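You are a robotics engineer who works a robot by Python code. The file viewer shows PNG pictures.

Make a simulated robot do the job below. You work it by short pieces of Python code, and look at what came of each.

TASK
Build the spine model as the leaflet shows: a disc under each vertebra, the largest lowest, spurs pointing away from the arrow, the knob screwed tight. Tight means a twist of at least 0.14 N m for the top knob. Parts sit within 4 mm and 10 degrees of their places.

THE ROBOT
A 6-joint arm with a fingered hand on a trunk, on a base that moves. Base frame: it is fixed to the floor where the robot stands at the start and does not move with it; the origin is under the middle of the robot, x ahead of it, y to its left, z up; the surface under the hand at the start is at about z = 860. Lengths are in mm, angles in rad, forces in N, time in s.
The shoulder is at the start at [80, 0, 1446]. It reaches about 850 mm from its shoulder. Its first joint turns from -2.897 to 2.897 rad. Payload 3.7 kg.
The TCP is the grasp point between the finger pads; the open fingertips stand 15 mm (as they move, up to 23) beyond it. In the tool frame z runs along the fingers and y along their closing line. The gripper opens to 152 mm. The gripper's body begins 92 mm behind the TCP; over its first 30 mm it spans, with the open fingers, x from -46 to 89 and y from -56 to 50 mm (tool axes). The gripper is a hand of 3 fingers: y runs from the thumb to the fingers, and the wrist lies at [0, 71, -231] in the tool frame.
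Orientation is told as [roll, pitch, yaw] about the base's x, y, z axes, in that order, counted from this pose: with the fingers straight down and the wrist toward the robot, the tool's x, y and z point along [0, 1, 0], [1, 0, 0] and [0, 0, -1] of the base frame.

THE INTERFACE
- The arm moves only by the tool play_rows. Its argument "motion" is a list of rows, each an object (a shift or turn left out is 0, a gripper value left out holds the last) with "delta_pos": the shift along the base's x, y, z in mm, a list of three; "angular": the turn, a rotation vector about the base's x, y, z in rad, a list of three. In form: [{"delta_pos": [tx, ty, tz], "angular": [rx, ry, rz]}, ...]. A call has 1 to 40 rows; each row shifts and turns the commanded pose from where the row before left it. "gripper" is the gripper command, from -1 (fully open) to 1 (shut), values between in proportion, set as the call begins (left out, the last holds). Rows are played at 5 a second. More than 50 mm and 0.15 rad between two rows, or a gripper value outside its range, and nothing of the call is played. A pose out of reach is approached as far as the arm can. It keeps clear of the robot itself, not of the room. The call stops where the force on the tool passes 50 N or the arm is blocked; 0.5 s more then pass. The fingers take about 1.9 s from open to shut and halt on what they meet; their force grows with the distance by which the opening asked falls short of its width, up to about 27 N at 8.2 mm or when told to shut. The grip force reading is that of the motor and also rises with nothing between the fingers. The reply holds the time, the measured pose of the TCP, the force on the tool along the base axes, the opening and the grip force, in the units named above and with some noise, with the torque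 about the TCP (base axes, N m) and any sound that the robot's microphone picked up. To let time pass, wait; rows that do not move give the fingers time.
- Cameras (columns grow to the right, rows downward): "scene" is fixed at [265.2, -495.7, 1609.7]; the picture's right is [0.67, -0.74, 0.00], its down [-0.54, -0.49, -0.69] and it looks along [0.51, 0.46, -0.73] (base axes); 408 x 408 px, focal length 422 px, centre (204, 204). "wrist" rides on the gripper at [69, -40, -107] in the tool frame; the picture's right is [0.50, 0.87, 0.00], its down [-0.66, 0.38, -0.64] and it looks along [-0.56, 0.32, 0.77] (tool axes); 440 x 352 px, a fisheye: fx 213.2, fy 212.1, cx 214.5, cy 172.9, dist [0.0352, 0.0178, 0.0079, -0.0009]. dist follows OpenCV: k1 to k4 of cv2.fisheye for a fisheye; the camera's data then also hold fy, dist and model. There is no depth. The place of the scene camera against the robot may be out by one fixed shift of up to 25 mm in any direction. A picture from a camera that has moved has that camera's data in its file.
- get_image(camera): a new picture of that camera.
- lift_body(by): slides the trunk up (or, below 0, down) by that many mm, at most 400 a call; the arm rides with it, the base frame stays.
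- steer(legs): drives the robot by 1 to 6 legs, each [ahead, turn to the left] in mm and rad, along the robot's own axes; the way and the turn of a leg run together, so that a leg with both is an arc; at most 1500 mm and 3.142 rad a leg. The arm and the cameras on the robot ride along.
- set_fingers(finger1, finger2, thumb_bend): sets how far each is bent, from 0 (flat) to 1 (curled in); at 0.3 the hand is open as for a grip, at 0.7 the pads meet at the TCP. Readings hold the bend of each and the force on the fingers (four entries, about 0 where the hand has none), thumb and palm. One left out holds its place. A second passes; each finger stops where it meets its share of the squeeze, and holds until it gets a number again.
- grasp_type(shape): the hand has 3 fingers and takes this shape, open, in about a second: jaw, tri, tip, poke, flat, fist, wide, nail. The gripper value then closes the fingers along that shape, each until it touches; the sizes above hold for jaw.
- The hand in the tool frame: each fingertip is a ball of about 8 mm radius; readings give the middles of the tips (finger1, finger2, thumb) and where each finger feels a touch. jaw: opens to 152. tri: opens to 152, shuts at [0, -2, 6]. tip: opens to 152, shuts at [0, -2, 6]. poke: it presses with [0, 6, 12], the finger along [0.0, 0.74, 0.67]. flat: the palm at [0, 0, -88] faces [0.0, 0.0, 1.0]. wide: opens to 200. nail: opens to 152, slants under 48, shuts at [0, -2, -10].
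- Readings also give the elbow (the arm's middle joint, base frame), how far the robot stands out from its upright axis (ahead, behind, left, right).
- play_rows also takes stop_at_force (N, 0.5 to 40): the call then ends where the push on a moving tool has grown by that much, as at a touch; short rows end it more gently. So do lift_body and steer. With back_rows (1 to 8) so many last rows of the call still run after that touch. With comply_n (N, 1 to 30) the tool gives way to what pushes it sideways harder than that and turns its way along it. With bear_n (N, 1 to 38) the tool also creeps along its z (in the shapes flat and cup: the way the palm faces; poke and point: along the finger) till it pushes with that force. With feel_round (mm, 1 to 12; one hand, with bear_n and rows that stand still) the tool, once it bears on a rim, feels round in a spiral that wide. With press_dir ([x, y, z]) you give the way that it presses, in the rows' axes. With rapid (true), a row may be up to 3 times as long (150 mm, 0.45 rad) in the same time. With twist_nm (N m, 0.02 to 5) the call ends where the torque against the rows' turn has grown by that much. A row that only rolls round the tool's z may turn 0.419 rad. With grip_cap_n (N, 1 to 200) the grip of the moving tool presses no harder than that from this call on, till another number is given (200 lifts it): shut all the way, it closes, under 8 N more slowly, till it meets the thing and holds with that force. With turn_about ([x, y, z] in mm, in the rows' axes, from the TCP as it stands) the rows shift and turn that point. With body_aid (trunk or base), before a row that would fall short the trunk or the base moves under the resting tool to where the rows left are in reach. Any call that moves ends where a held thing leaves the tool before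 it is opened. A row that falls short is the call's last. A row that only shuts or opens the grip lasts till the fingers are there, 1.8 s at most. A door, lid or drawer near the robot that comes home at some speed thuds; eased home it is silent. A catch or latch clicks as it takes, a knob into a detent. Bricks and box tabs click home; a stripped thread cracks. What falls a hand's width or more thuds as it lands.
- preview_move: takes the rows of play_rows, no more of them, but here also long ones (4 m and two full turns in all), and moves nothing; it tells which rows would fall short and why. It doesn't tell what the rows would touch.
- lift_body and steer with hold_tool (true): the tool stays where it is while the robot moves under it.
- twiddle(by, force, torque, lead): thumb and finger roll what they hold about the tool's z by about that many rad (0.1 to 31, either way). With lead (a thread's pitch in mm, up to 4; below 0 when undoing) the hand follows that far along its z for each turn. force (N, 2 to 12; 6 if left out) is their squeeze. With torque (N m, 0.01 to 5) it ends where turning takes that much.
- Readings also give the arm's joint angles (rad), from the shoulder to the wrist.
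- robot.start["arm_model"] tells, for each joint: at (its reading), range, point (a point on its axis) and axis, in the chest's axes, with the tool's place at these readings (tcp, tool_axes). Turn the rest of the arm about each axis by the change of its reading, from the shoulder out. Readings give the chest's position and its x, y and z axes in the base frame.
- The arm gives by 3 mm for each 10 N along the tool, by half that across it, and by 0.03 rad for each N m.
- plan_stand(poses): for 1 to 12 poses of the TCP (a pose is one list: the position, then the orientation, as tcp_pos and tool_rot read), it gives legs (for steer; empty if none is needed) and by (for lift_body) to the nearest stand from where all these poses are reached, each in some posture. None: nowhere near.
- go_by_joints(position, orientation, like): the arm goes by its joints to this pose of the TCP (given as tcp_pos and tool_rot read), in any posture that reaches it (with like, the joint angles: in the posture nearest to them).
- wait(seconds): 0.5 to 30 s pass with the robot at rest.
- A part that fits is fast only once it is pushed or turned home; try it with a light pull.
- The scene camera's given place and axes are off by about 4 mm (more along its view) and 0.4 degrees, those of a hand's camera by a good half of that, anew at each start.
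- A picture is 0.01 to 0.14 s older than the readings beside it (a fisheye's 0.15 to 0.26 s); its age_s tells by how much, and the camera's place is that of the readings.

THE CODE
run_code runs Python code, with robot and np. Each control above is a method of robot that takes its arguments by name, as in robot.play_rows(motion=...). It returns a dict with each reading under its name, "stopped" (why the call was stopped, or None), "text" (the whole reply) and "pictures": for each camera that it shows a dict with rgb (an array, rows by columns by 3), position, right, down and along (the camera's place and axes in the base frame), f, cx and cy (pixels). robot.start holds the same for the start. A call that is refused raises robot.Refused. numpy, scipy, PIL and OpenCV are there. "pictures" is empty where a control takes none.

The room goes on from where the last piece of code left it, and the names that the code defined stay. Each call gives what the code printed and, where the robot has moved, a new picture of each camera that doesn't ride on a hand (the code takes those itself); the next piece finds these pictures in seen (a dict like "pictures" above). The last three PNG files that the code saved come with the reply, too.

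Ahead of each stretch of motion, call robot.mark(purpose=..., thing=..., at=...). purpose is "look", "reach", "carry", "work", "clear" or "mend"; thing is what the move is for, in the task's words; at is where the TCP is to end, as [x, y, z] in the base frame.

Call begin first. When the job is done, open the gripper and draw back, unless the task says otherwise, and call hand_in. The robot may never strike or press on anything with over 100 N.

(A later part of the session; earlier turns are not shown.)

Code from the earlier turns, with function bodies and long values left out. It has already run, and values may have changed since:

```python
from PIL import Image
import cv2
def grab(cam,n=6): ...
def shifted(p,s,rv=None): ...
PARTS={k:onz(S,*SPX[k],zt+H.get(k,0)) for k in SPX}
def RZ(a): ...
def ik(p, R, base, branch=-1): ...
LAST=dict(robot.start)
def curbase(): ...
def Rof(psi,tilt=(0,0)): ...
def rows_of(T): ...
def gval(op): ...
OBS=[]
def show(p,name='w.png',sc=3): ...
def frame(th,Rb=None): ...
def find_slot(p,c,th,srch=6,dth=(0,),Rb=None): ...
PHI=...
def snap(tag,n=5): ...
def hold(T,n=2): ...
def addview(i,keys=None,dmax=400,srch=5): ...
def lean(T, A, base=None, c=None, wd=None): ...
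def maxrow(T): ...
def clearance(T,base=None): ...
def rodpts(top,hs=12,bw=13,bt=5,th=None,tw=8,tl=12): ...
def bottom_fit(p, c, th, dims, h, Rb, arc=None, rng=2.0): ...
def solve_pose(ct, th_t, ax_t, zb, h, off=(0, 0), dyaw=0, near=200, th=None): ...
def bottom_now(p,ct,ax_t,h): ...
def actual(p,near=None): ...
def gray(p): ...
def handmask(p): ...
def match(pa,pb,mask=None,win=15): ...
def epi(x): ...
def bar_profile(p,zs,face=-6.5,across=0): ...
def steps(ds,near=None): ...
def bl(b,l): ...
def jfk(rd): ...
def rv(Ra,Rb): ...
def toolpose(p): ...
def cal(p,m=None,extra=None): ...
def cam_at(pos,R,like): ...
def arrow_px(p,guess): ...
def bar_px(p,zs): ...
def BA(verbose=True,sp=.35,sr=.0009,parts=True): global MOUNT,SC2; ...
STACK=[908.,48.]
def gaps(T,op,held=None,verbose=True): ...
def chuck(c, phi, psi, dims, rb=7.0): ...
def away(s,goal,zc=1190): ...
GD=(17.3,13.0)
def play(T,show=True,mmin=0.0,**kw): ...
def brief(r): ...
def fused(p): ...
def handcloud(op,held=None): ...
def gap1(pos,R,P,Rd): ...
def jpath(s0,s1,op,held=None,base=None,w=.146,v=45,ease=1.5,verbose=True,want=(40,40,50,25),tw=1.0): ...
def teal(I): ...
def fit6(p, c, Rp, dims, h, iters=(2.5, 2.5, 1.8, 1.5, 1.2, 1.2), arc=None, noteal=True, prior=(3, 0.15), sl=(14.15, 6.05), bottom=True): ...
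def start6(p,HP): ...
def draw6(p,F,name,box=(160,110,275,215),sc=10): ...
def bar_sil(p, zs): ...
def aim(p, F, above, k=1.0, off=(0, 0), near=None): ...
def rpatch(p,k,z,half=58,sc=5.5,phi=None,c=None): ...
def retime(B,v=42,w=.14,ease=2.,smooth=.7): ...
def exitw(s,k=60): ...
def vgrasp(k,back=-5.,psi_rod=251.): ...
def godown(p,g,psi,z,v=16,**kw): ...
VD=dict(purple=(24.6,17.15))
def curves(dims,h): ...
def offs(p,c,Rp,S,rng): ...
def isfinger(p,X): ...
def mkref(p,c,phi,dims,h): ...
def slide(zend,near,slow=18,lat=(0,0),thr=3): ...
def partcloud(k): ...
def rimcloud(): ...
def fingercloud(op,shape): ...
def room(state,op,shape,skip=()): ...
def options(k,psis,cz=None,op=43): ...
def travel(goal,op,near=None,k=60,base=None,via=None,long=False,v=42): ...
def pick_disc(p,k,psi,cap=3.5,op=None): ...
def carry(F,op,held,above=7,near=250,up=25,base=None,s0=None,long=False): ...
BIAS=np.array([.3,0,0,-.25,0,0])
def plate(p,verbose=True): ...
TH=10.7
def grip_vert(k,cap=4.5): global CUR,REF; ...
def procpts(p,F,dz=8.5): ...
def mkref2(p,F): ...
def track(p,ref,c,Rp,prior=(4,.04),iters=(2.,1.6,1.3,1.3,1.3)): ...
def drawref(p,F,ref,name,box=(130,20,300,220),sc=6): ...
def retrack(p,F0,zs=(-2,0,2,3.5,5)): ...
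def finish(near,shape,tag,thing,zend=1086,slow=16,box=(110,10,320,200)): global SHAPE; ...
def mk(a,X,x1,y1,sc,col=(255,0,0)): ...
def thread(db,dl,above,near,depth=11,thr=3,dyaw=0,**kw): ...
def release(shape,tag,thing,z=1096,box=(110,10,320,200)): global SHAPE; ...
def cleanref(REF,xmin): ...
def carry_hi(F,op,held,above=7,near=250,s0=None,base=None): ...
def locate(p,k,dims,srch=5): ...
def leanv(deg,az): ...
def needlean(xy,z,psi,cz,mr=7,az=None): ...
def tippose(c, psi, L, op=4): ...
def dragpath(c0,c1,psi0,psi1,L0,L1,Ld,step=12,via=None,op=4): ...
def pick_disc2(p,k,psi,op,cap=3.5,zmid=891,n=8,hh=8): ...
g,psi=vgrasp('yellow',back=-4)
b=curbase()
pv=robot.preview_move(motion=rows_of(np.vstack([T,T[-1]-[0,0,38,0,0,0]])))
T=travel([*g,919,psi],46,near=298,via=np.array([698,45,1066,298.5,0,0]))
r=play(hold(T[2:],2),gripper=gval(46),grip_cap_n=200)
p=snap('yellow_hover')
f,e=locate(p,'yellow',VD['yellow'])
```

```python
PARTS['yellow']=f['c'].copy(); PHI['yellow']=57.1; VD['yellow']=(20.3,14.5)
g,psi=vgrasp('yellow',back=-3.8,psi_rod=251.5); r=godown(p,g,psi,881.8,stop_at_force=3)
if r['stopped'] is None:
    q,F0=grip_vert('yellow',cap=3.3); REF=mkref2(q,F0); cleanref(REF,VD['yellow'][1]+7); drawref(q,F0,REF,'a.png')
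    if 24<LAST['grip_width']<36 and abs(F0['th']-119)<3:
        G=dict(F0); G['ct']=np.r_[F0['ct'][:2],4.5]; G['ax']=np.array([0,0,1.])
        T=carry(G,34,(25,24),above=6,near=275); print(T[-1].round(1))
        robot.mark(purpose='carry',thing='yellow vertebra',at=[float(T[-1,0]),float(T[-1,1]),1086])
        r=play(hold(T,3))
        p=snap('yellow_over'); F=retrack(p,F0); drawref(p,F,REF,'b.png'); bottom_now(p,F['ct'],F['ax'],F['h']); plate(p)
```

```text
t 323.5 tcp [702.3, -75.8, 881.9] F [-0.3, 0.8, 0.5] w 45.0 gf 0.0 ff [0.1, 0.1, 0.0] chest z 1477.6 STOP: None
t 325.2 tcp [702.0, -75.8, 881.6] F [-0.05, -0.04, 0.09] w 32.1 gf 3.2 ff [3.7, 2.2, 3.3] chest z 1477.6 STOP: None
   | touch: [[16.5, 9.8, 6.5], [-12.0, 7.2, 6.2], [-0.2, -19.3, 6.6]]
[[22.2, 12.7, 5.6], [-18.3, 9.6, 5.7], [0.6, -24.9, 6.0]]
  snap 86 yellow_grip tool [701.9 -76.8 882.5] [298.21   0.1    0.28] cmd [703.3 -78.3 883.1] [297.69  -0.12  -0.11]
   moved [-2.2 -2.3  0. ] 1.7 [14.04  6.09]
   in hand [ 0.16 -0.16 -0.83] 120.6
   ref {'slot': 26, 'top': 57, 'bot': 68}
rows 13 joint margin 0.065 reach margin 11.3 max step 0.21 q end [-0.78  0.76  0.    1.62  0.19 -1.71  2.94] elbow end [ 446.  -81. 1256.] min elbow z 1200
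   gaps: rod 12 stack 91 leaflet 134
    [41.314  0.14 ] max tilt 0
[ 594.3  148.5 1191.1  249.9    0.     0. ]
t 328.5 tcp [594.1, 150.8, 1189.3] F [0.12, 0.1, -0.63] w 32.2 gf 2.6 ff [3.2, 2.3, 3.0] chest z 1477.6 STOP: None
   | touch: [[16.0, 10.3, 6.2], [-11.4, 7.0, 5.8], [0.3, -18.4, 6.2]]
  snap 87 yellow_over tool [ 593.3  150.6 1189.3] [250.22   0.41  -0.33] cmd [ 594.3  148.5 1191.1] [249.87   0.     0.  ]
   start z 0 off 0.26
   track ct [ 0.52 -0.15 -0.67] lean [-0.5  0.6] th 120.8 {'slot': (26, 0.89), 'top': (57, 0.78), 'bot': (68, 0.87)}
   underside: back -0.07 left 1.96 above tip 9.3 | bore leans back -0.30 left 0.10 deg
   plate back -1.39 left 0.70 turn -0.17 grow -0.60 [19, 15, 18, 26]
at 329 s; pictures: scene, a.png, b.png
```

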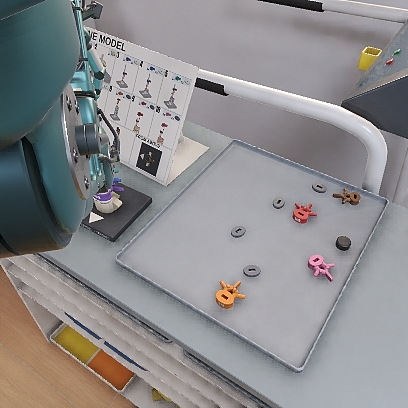

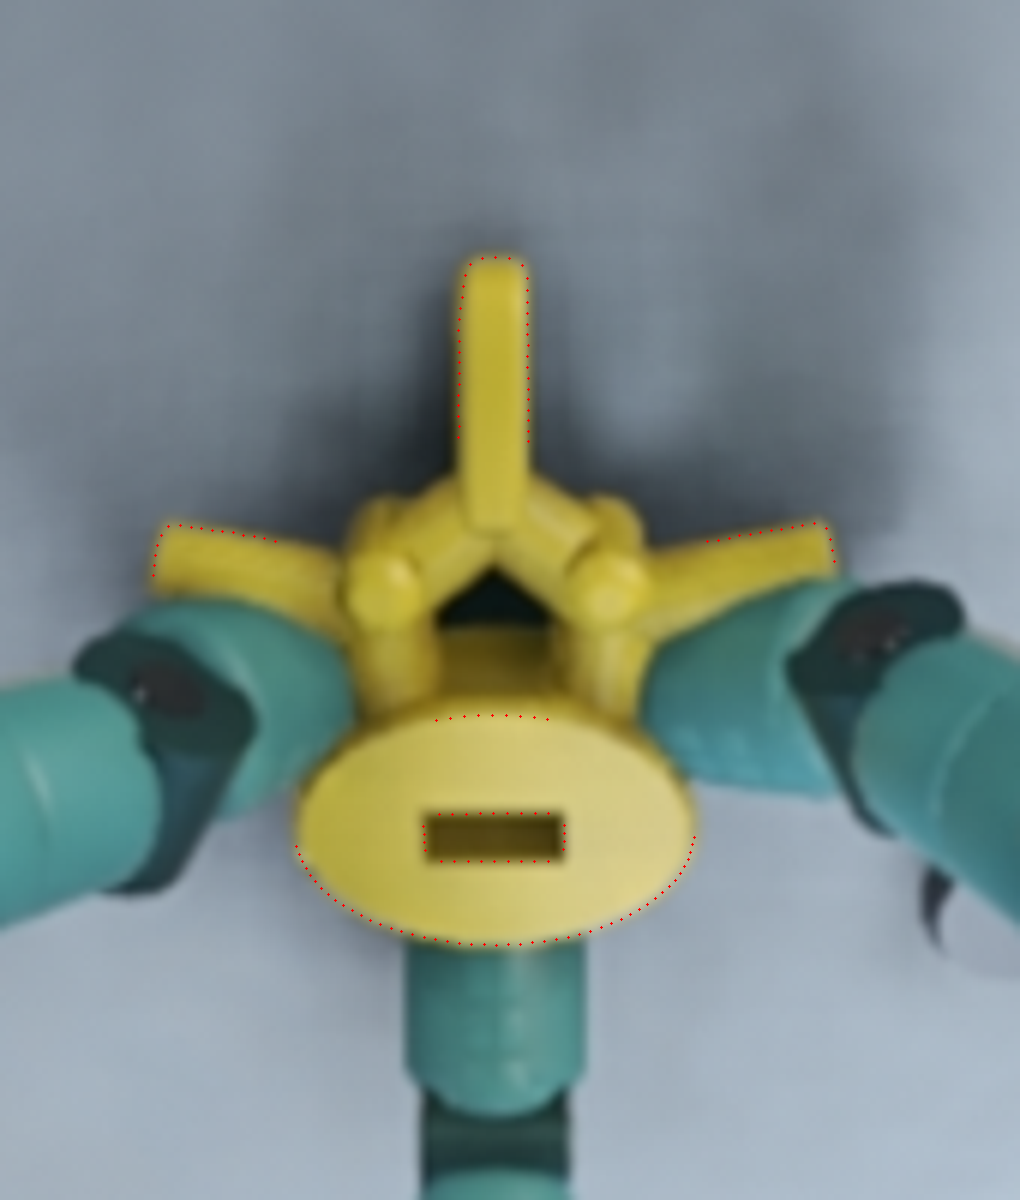

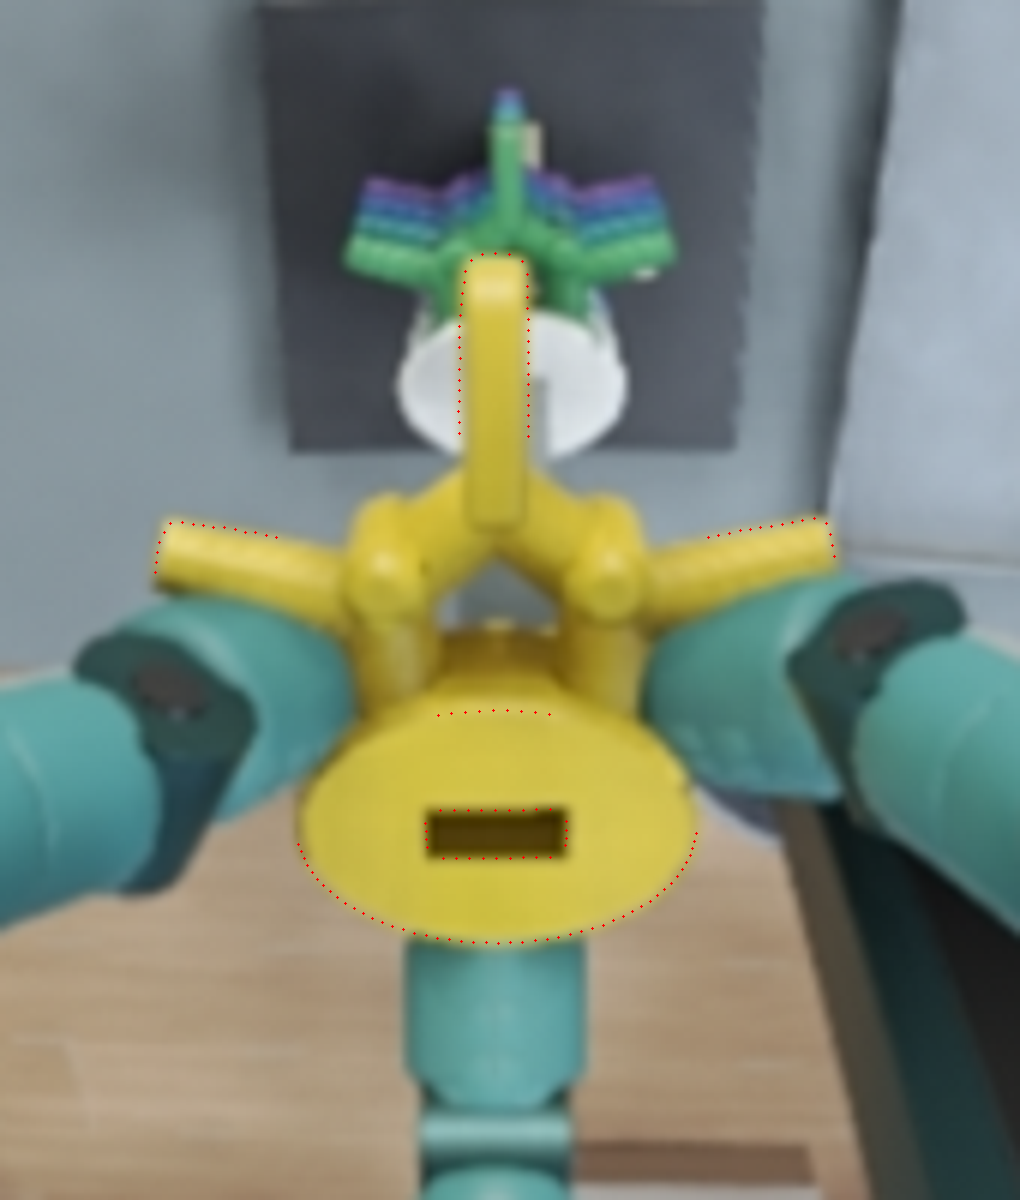

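```python
r=thread(-.15,-1.7,9.3,250,dyaw=-.2)
p=snap('yellow_in'); F2=retrack(p,F); drawref(p,F2,REF,'b.png'); bottom_now(p,F2['ct'],F2['ax'],F2['h']); plate(p)
```

```text
t 330.9 tcp [594.3, 149.2, 1167.3] F [-0.05, 0.05, -0.64] w 32.1 gf 3.2 ff [3.2, 2.4, 3.0] chest z 1477.6 STOP: None
   | touch: [[15.1, 9.0, 5.6], [-11.7, 6.8, 5.7], [0.2, -18.4, 6.5]]
  snap 88 yellow_in tool [ 593.5  149.4 1168.6] [250.24   0.41  -0.36] cmd [ 594.4  146.8 1169.6] [249.67   0.     0.  ]
   start z 0 off 0.58
   track ct [ 0.45 -0.06 -0.66] lean [-0.6  0.6] th 120.7 {'slot': (26, 0.96), 'top': (57, 0.77), 'bot': (68, 0.88)}
   underside: back -0.20 left 0.77 above tip -11.4 | bore leans back -0.33 left 0.14 deg
   plate back -0.47 left 0.72 turn -0.21 grow -0.27 [24, 13, 20, 27]
at 331 s; pictures: scene, b.png
```

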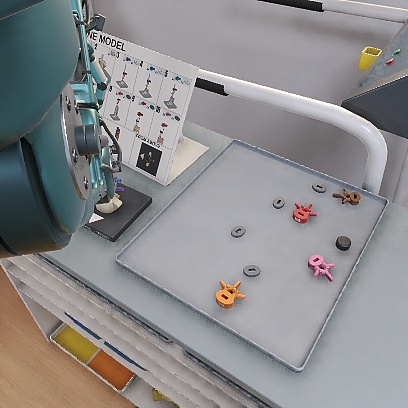

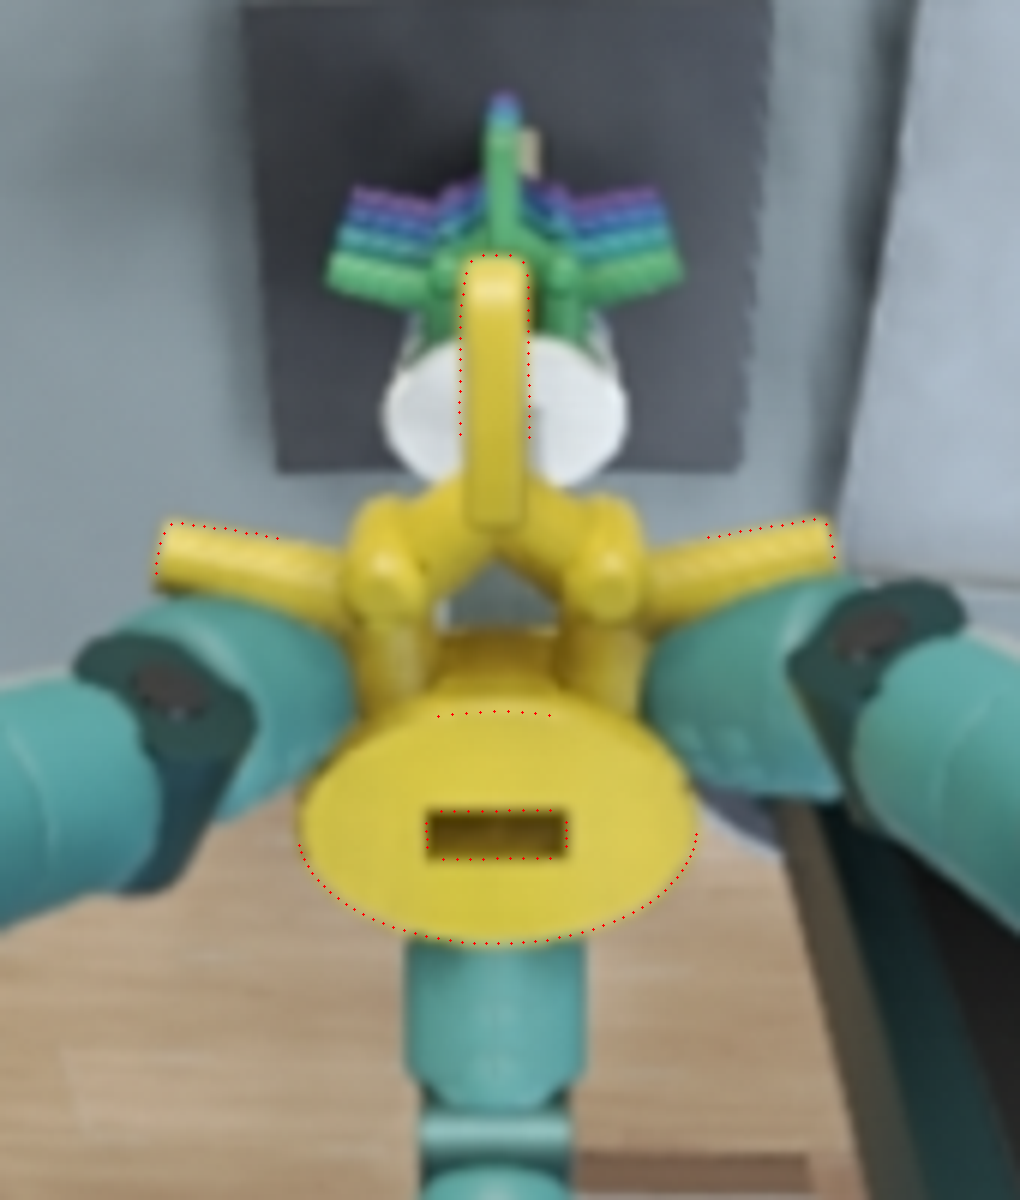

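```python
r=slide(1086,250,slow=18,lat=(.1,-.3))
if r['stopped'] is None:
    p=release('nail','yellow_rel','yellow vertebra'); STACK[0]=1052; plate(p)
    PHI['g2']=45.5; PHI['g3']=104.4
    for k in ('g2','g1'):
        print(k); options(k,range(200,330,10),op=35)
```

```text
t 332.3 tcp [594.2, 149.8, 1149.7] F [-1.1, -0.6, -0.5] w 32.1 gf 3.5 ff [3.0, 2.7, 3.1] chest z 1477.6 STOP: None
   | touch: [[15.5, 9.9, 6.0], [-12.2, 6.9, 6.2], [0.2, -18.8, 6.5]]
t 334.0 tcp [593.6, 147.4, 1085.7] F [-0.2, 1.8, 0.4] w 32.1 gf 2.6 ff [2.8, 2.7, 3.7] chest z 1477.6 STOP: None
   | touch: [[15.7, 10.4, 6.2], [-12.0, 6.8, 6.3], [0.1, -19.6, 5.5]]
t 334.9 tcp [595.0, 147.1, 1086.2] F [0.3, 0.4, -0.3] w 140.8 gf 0.0 ff [0.1, 0.0, 0.1] chest z 1477.2 STOP: None
heard None
  snap 89 yellow_rel tool [ 595.1  148.3 1085.8] [249.95   0.18  -0.07] cmd [ 594.6  146.6 1086. ] [249.67   0.     0.  ]
   plate back 0.24 left 0.86 turn -0.18 grow -0.07 [28, 11, 19, 28]
g2
200 rod yaw 345 r 22.2 margin 0.13 0.10 reach 98 {'orange': 9.5}
210 rod yaw 355 r 22.3 margin 0.40 0.34 reach 96 {'orange': 3.1}
220 rod yaw 185 r 22.3 margin 0.65 0.56 reach 92 {'orange': -3.7}
230 rod yaw 195 r 22.3 margin 0.86 0.76 reach 86 {'orange': -9.4}
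240 rod yaw 205 r 22.3 margin 0.85 0.70 reach 78 {'orange': -7.9}
250 rod yaw 215 r 22.2 margin 0.74 0.60 reach 70 {'orange': -2.0}
260 rod yaw 225 r 22.2 margin 0.65 0.50 reach 61 {'orange': 3.9}
270 rod yaw 235 r 22.3 margin 0.55 0.41 reach 52 {'orange': 6.8}
280 rod yaw 245 r 22.3 margin 0.47 0.32 reach 43 {'orange': 10.9}
290 rod yaw 255 r 22.3 margin 0.39 0.23 reach 35 {}
300 rod yaw 265 r 22.3 margin 0.32 0.15 reach 28 {}
310 rod yaw 275 r 22.2 margin 0.27 0.08 reach 21 {}
320 rod yaw 285 r 22.2 margin 0.24 0.02 reach 14 {'orange': 9.5}
g1
200 rod yaw 312 r 22.3 margin -0.12 -0.12 reach 37 {}
210 rod yaw 322 r 22.3 margin 0.20 0.14 reach 37 {}
220 rod yaw 332 r 22.3 margin 0.49 0.39 reach 35 {}
230 rod yaw 342 r 22.2 margin 0.75 0.62 reach 31 {}
240 rod yaw 352 r 22.3 margin 0.78 0.83 reach 25 {}
250 rod yaw 182 r 22.3 margin 0.68 0.84 reach 17 {}
260 rod yaw 192 r 22.3 margin 0.53 0.75 reach 8 {}
270 rod yaw 202 r 22.3 margin 0.20 0.68 reach -2 {}
280 rod yaw 212 r 22.3 margin 0.20 0.62 reach -13 {}
290 rod yaw 222 r 22.2 margin 0.20 0.42 reach -23 {}
300 rod yaw 232 r 22.3 margin 0.20 0.20 reach -32 {}
310 rod yaw 242 r 22.3 margin 0.20 0.20 reach -41 {}
320 rod yaw 252 r 22.3 margin 0.20 0.20 reach -48 {}
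at 335 s; pictures: scene, b.png
```

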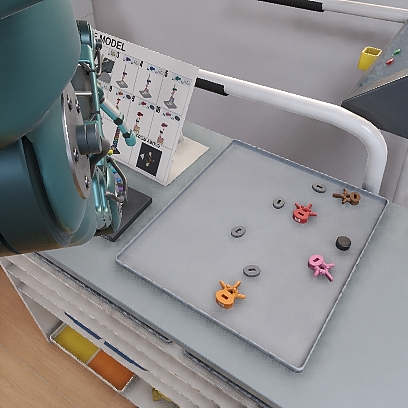

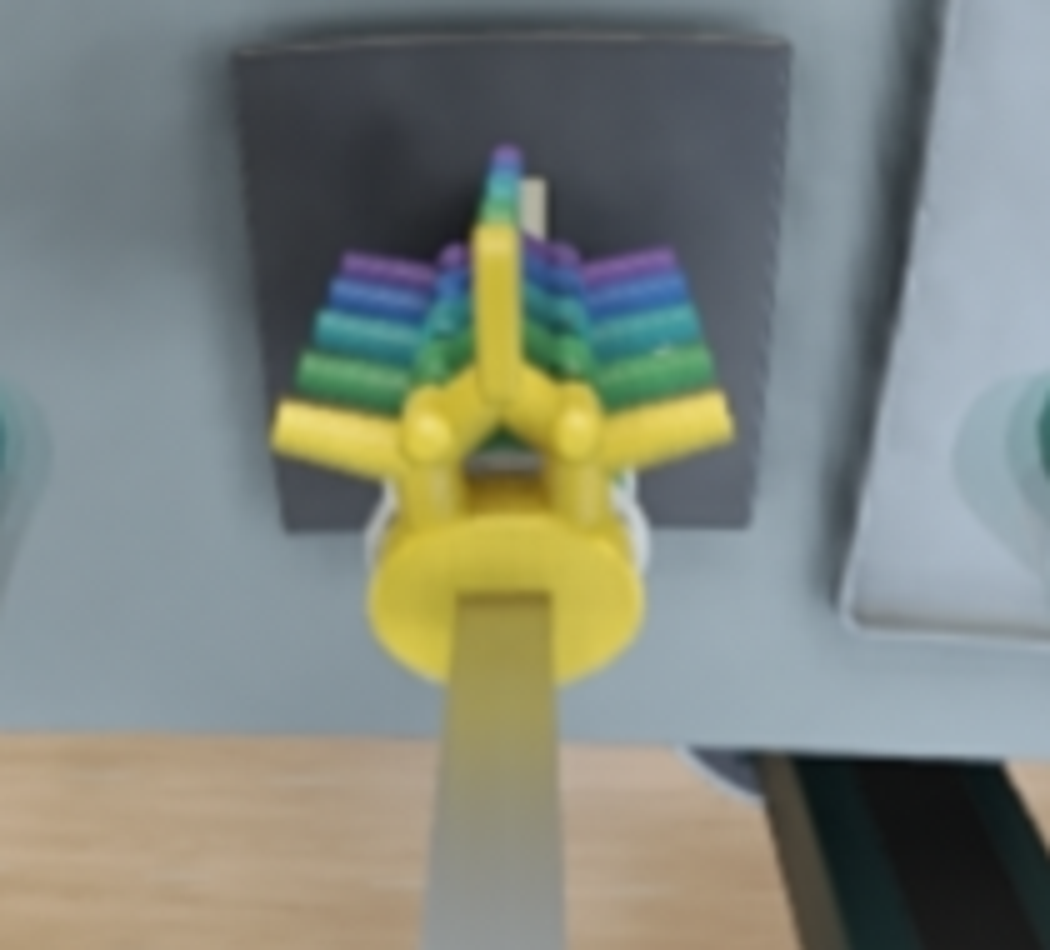

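```python
g,rr=chuck(PARTS['g2'],PHI['g2'],291,GD,rb=7.5); T=travel([*g,900,291],35,near=250); print(gaps(T,130))
robot.mark(purpose='reach',thing='grey disc',at=[*g.round(1),863])
r=play(T[:3]); r=play(hold(T[2:],2),gripper=gval(35),grip_cap_n=200)
p=snap('g2_hover'); f,e=locate(p,'g2',GD); show(p,'w.png',2.5); print(LAST['fingertips'])
F_=fit6(p,f['c'],RZ(np.radians(f['th'])),GD,8,prior=(.6,.02)); draw6(p,F_,'a.png',(165,100,260,175),11); addview(len(OBS)-1)
```

```text
rows 13 joint margin 0.117 reach margin 58.6 max step 0.18 q end [ 0.12  0.4   0.    1.13  0.66 -1.76  1.27] elbow end [ 455. -285. 1176.] min elbow z 1168
   gaps: rod 12 stack 24 leaflet 159
   gaps: rod 5 stack 36 leaflet 163
   gaps: rod 12 stack 22 leaflet 155
(np.float64(12.162239604997922), np.float64(21.634750582235558), np.float64(155.17508812066743))
t 336.0 tcp [619.5, 118.4, 1094.9] F [-0.8, 0.3, 0.5] w 151.1 gf 0.0 ff [0.0, 0.1, 0.0] chest z 1476.9 STOP: None
t 338.7 tcp [688.0, -212.1, 897.9] F [-0.51, -0.15, -0.11] w 34.9 gf 0.1 ff [0.0, 0.0, 0.0] chest z 1477.1 STOP: None
  snap 90 g2_hover tool [ 688.3 -212.3  898.6] [291.29   0.62  -0.04] cmd [ 689.1 -214.7  900. ] [291.   0.   0.]
   g2 slot [0.9 0.6 0. ] th 45.2 [14.2  6.1] q 0.90 | ell [1.  0.6 0. ] th 45.0 [17.11 13.08] q 0.61
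[[22.0, 13.5, -9.5], [-21.8, 13.3, -9.9], [0.2, -25.8, -9.7]]
   fit6 ct [-0.22  3.82 25.37] lean [-0.3  0.3] th 113.9 q 0.82 sd [0.2  0.07 0.35] [0.8 0.5 0.9]
    90 orange [0.6 0.2 0. ] 3.6 [14.1  5.7] 0.85 197
    90 g2 [0.9 0.6 0. ] 45.2 [14.2  6.1] 0.9 154
at 339 s; pictures: scene, w.png, a.png
```

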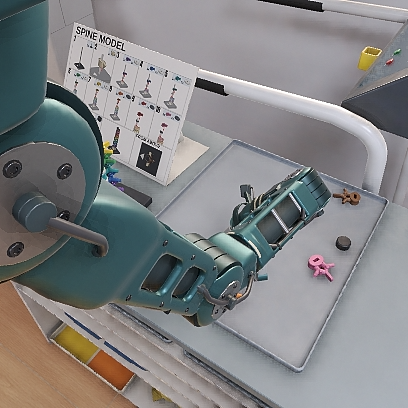

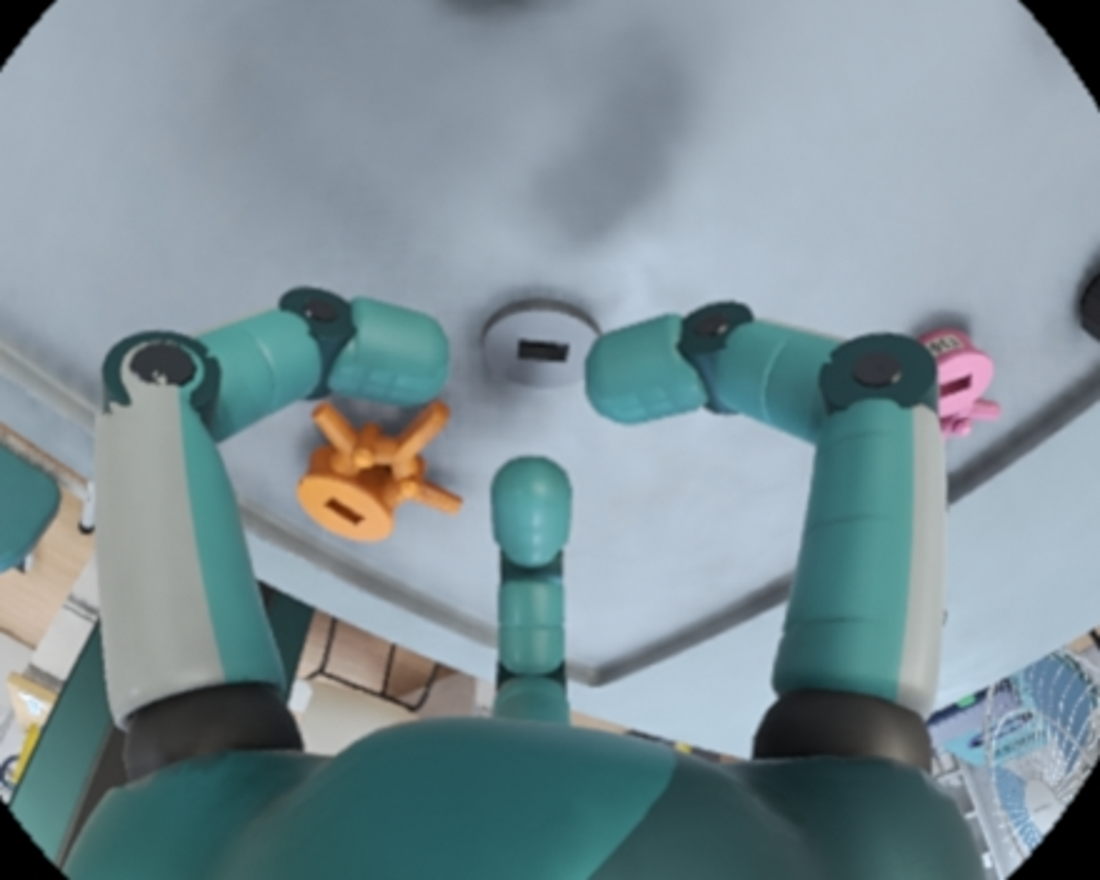

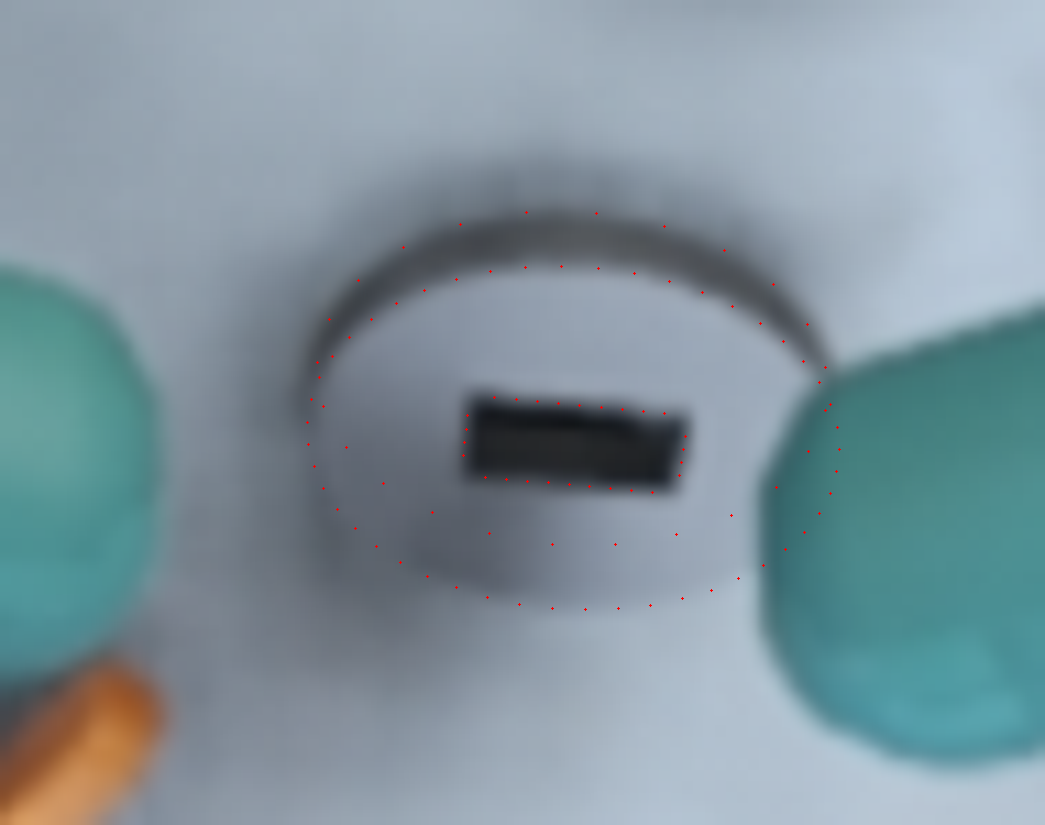

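```python
PARTS['g2']=f['c'].copy(); PHI['g2']=45.2
F0=pick_disc2(p,'g2',291,35,n=0,cap=3.3)
if F0['q']>.6 and np.degrees(np.linalg.norm(F0['ax'][:2]))<3 and 24<LAST['grip_width']<32:
    F0['ax']=np.array([0,0,1.]); T=carry(F0,29,(19,-2),above=7,near=280); print(T[-1].round(1))
    robot.mark(purpose='carry',thing='grey disc',at=[float(T[-1,0]),float(T[-1,1]),1086])
    r=play(hold(T,3))
    p=snap('g2_over'); c,Rp=start6(p,F0); F=fit6(p,c,Rp,GD,8); draw6(p,F,'b.png',(140,90,295,225),7)
    bottom_now(p,F['ct'],F['ax'],8); plate(p); bs,u=bar_sil(p,np.arange(1075,1125,10.)); print(bs.round(2),frame(TH).T@u)
```

```text
t 339.9 tcp [690.8, -214.1, 863.9] F [0.8, -0.5, -0.3] w 34.9 gf 0.0 ff [0.1, 0.0, 0.0] chest z 1477.1 STOP: None
t 340.9 tcp [690.7, -214.3, 863.9] F [-0.23, 0.26, 0.94] w 35.0 gf 0.0 ff [0.3, 0.4, 1.6] chest z 1477.1 STOP: None
   | touch: [[22.3, 12.8, -1.6], [-21.6, 12.8, -2.0], [0.4, -26.2, -2.1]]
[[22.0, 13.5, -9.5], [-21.8, 13.3, -9.9], [0.2, -25.8, -9.7]]
t 342.1 tcp [690.9, -214.7, 862.8] F [-0.1, 0.33, 2.99] w 29.6 gf 3.0 ff [3.1, 4.2, 1.7] chest z 1477.1 STOP: None
   | touch: [[14.5, 9.0, -9.3], [-15.9, 10.1, -8.7], [-1.9, -15.5, -12.5]]
[[18.9, 11.3, -11.9], [-18.8, 10.8, -11.4], [-0.4, -22.0, -11.4]]
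  snap 91 g2_grip tool [ 690.6 -214.5  862.5] [291.23  -0.1   -0.07] cmd [ 690.8 -216.5  863.1] [290.71  -0.43   0.03]
   fit6 ct [ -1.95   1.26 -10.48] lean [-0.5  0.6] th 113.9 q 0.75 sd [0.24 0.07 0.3 ] [0.8 0.4 1.3]
rows 15 joint margin 0.177 reach margin 33.2 max step 0.17 q end [-0.76  0.73  0.    1.58  0.27 -1.65  2.83] elbow end [ 446.  -90. 1247.] min elbow z 1168
   gaps: rod 13 stack 79 leaflet 205
    [39.848  0.068] max tilt 0
[ 596.7  149.4 1166.4  256.6    0.     0. ]
t 345.8 tcp [596.6, 151.6, 1165.2] F [-0.05, 0.59, -0.34] w 28.3 gf 3.2 ff [2.3, 2.6, 1.6] chest z 1477.1 STOP: None
   | touch: [[13.4, 8.6, -9.1], [-14.2, 6.2, -10.6], [-2.8, -15.8, -9.7]]
  snap 92 g2_over tool [ 596.   152.2 1164.8] [257.18   0.29  -0.3 ] cmd [ 596.7  149.4 1166.4] [256.59   0.     0.  ]
   fit6 ct [ -1.47   0.99 -10.  ] lean [0.3 0.7] th 115.2 q 0.69 sd [0.29 0.08 0.36] [1.  0.5 1.6]
   underside: back 0.76 left 2.72 above tip 5.0 | bore leans back 0.36 left -0.55 deg
   plate back -0.37 left 0.71 turn -0.21 grow -0.36 [22, 13, 26, 27]
[[1075.     -0.51    0.46   27.47]
 [1085.     -0.33    0.48   28.84]
 [1095.     -0.48    0.22   26.38]
 [1105.     -0.7     0.75   35.74]
 [1115.     -0.45    0.58   38.85]] [ 0.13154446 -0.99131027]
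at 346 s; pictures: scene, a.png, b.png
```

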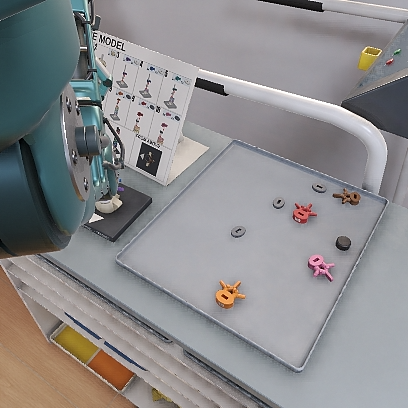

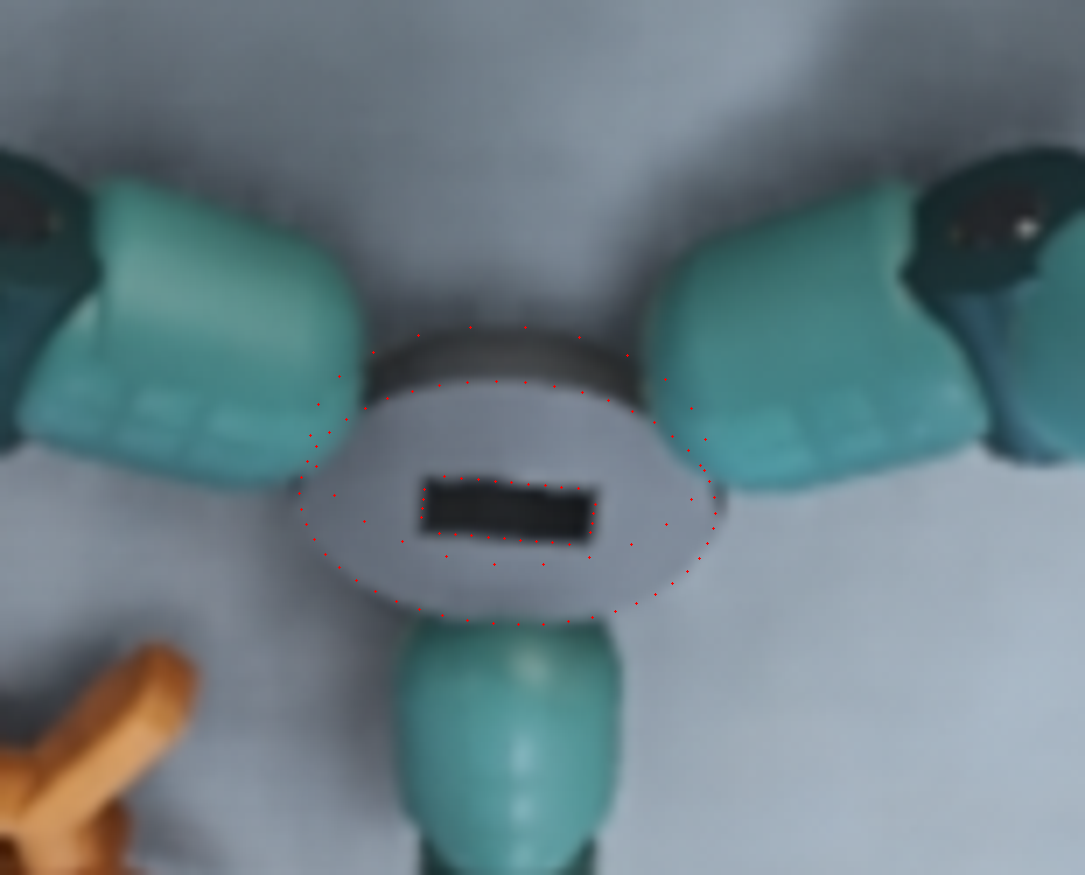

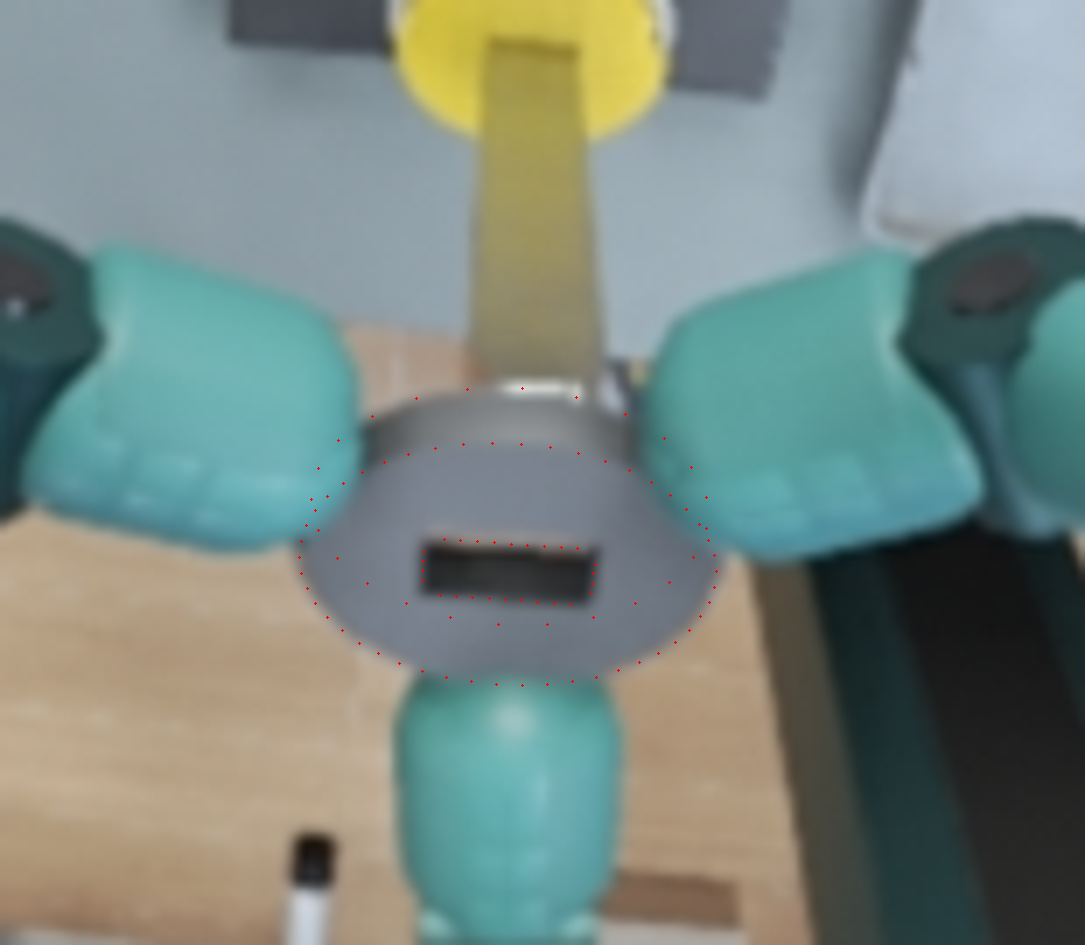

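```python
BIAS[1]=-1.5
r=thread(-.55,-2.45,5.0,256,dyaw=-1.0)
p=snap('g2_in'); c,Rp=start6(p,F); F2=fit6(p,c,Rp,GD,8); draw6(p,F2,'a.png',(140,90,295,225),7); bottom_now(p,F2['ct'],F2['ax'],8); print(bar_sil(p,np.arange(1070,1115,10.))[0].round(2))
```

```text
t 348.2 tcp [596.5, 148.7, 1148.1] F [-0.25, 0.0, -0.6] w 28.9 gf 2.6 ff [2.4, 2.5, 1.5] chest z 1477.1 STOP: None
   | touch: [[12.5, 9.0, -9.9], [-14.2, 6.7, -10.6], [-1.4, -15.8, -10.1]]
  snap 93 g2_in tool [ 596.3  148.8 1148.1] [255.86   0.26  -0.29] cmd [ 596.6  146.9 1149.2] [255.59   0.     0.  ]
   fit6 ct [ -1.57   0.91 -10.13] lean [1.8 2.2] th 116.6 q 0.71 sd [0.29 0.08 0.36] [1.  0.5 1.7]
   underside: back 0.38 left -0.78 above tip -11.6 | bore leans back 1.00 left -2.53 deg
[[1070.     -0.06    0.55   33.6 ]
 [1080.      0.2     0.66   29.96]
 [1090.      0.1     0.82   28.7 ]
 [1100.     -0.03    0.79   35.73]
 [1110.      0.11    0.46   33.94]]
at 348 s; pictures: scene, a.png
```

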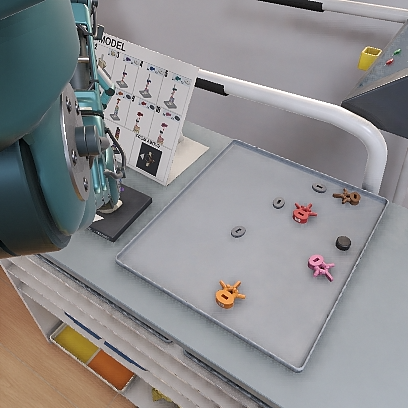

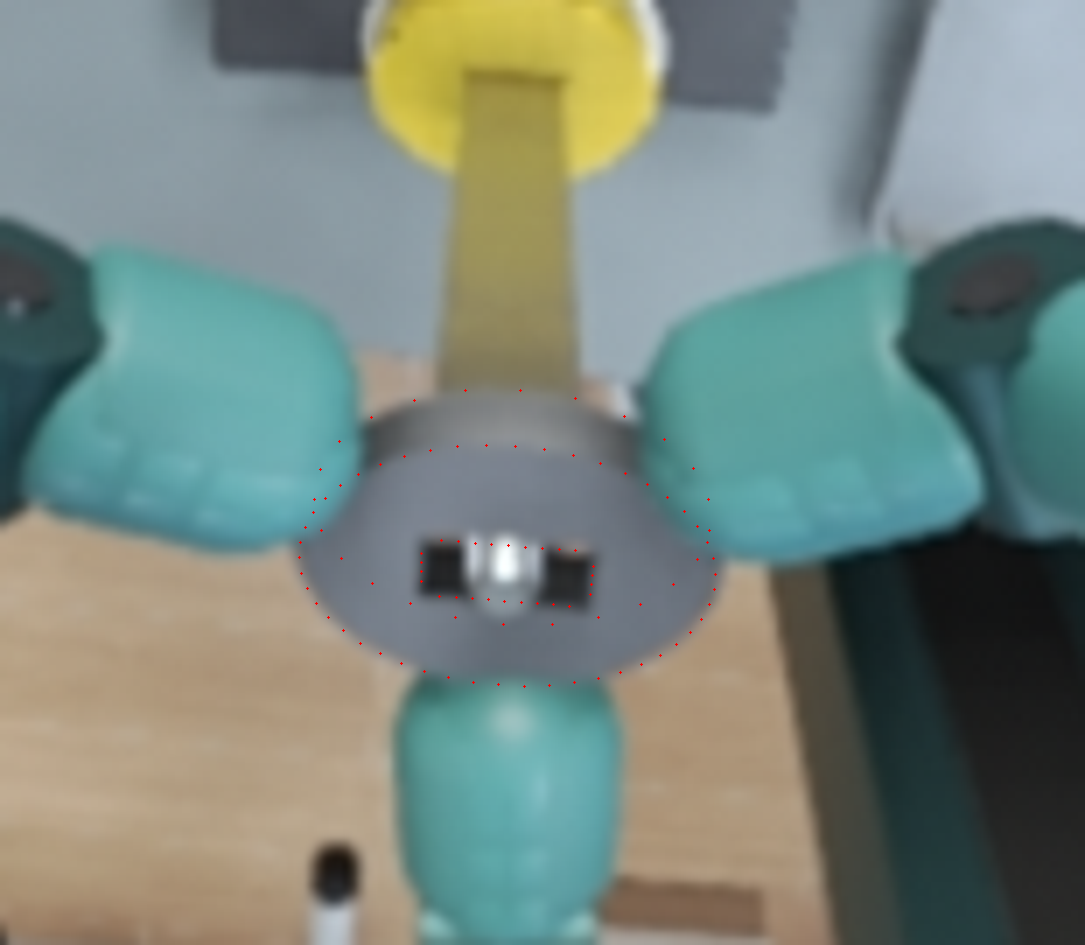

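```python
r=slide(1086,256,slow=16,lat=(-.05,.15))
if r['stopped'] is None:
    p=release('jaw','g2_rel','grey disc'); STACK[0]=1060
    PARTS['orange']=PARTS['orange']+[.4,0,0]; PHI['orange']=4.4
    for bk in (-4,-2,0):
        g,psi=vgrasp('orange',back=bk); print(bk,psi,[np.round(ik(np.r_[g,z],Rof(psi),curbase())[1:3],2) for z in (881,918)],[room(np.r_[g,881.5,psi,0,0],op,'jaw') for op in (44,40,36)])
```

```text
t 349.6 tcp [596.2, 150.1, 1130.5] F [-0.4, -0.2, 0.0] w 28.3 gf 3.2 ff [1.7, 2.1, 1.9] chest z 1477.1 STOP: None
   | touch: [[13.4, 9.0, -9.2], [-14.4, 6.8, -8.9], [-2.6, -15.0, -9.8]]
t 351.1 tcp [597.0, 149.0, 1084.6] F [0.3, -0.1, 0.1] w 28.3 gf 3.3 ff [1.8, 2.5, 1.8] chest z 1477.1 STOP: None
   | touch: [[13.0, 9.2, -10.7], [-14.2, 6.5, -10.3], [-1.9, -16.2, -10.4]]
t 352.0 tcp [597.1, 148.9, 1085.1] F [0.6, 0.3, 0.0] w 147.1 gf 0.0 ff [0.0, 0.0, 0.0] chest z 1477.1 STOP: None
heard None
  snap 94 g2_rel tool [ 596.5  148.7 1084.7] [255.9    0.27  -0.35] cmd [ 596.5  147.  1086. ] [255.59   0.     0.  ]
-4 244.70000000000002 [array([  0.69, 150.54]), array([  0.58, 179.59])] [{'orange': 1.0, 'rim': 1.1}, {'orange': -0.5, 'rim': 2.9}, {'orange': -2.4, 'rim': 4.5}]
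-2 244.70000000000002 [array([  0.69, 149.35]), array([  0.58, 178.31])] [{'orange': -1.0, 'rim': 2.9}, {'orange': -0.5, 'rim': 4.5}, {'orange': -1.4, 'rim': 6.1}]
0 244.70000000000002 [array([  0.69, 148.14]), array([  0.58, 177.03])] [{'orange': -2.8, 'rim': 4.5}, {'orange': -2.3, 'rim': 6.1}, {'orange': -2.0, 'rim': 7.7}]
at 352 s; pictures: scene, b.png
```

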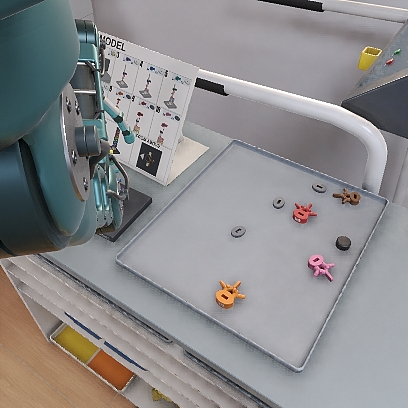

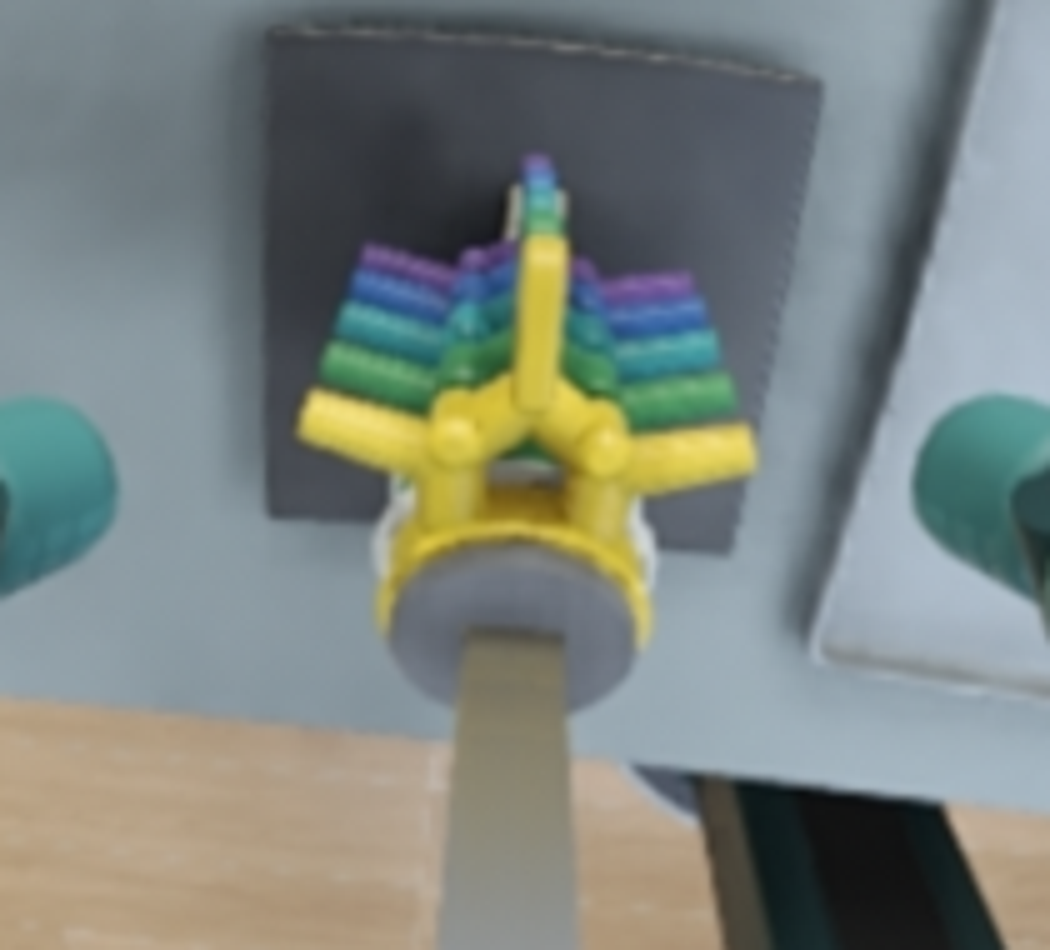

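```python
g,psi=vgrasp('orange',back=-3.8,psi_rod=251.5); T=travel([*g,917,psi],42,near=255); print(gaps(T,130))
robot.mark(purpose='reach',thing='orange vertebra',at=[*g.round(1),881])
r=play(T[:3]); r=play(hold(T[2:],3),gripper=gval(42),grip_cap_n=200)
p=snap('orange_hover'); f,e=locate(p,'orange',VD['orange']); show(p,'w.png',2.5); print(LAST['fingertips'])
PARTS['orange']=f['c'].copy(); PHI['orange']=(f['th']+e['th'])/2
def plan_view(p,k,g,psi,z,name='a.png'):
    half=58; sc=8; a=rpatch(p,k,z,half=half,sc=sc); M=frame(PHI[k]); R=Rof(psi)
    for ft in LAST['fingertips']:
        X=np.r_[g,0]+R@np.array(ft); v=M.T@(X-PARTS[k]); cv2.circle(a,(int((half-v[1])*sc),int((half-(v[0]-15))*sc)),int(8.5*sc),(255,0,0),1)
    Image.fromarray(a).save(name)
g,psi=vgrasp('orange',back=-3.8,psi_rod=251.5); plan_view(p,'orange',g,psi,876)
```

```text
rows 13 joint margin 0.221 reach margin 111.7 max step 0.11 q end [ 0.12 -0.07  0.    1.83  0.62 -1.43  2.04] elbow end [ 300. -290. 1134.] min elbow z 1134
   gaps: rod 12 stack 18 leaflet 160
   gaps: rod 9 stack 10 leaflet 163
   gaps: rod 12 stack 15 leaflet 162
(np.float64(12.162239604997922), np.float64(14.700108883776544), np.float64(161.82399370269428))
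t 353.1 tcp [623.4, 120.9, 1094.8] F [1.6, -0.3, -0.7] w 151.4 gf 0.0 ff [0.0, 0.0, 0.0] chest z 1477.1 STOP: None
t 356.0 tcp [590.4, -217.3, 915.9] F [-0.11, 0.21, -0.09] w 42.5 gf 0.0 ff [0.0, 0.0, 0.0] chest z 1477.1 STOP: None
  snap 95 orange_hover tool [ 591.2 -216.8  916.4] [245.65   0.35  -0.3 ] cmd [ 593.  -218.8  917. ] [245.2   0.    0. ]
   orange slot [-0.1 -0.1  0. ] th 3.4 [14.2  5.9] q 0.94 | ell [ 0.4 -0.2  0. ] th 5.7 [19.29 14.28] q 0.71
[[24.7, 14.1, 5.9], [-24.8, 14.2, 6.4], [-0.1, -28.4, 5.8]]
at 356 s; pictures: scene, w.png, a.png
```

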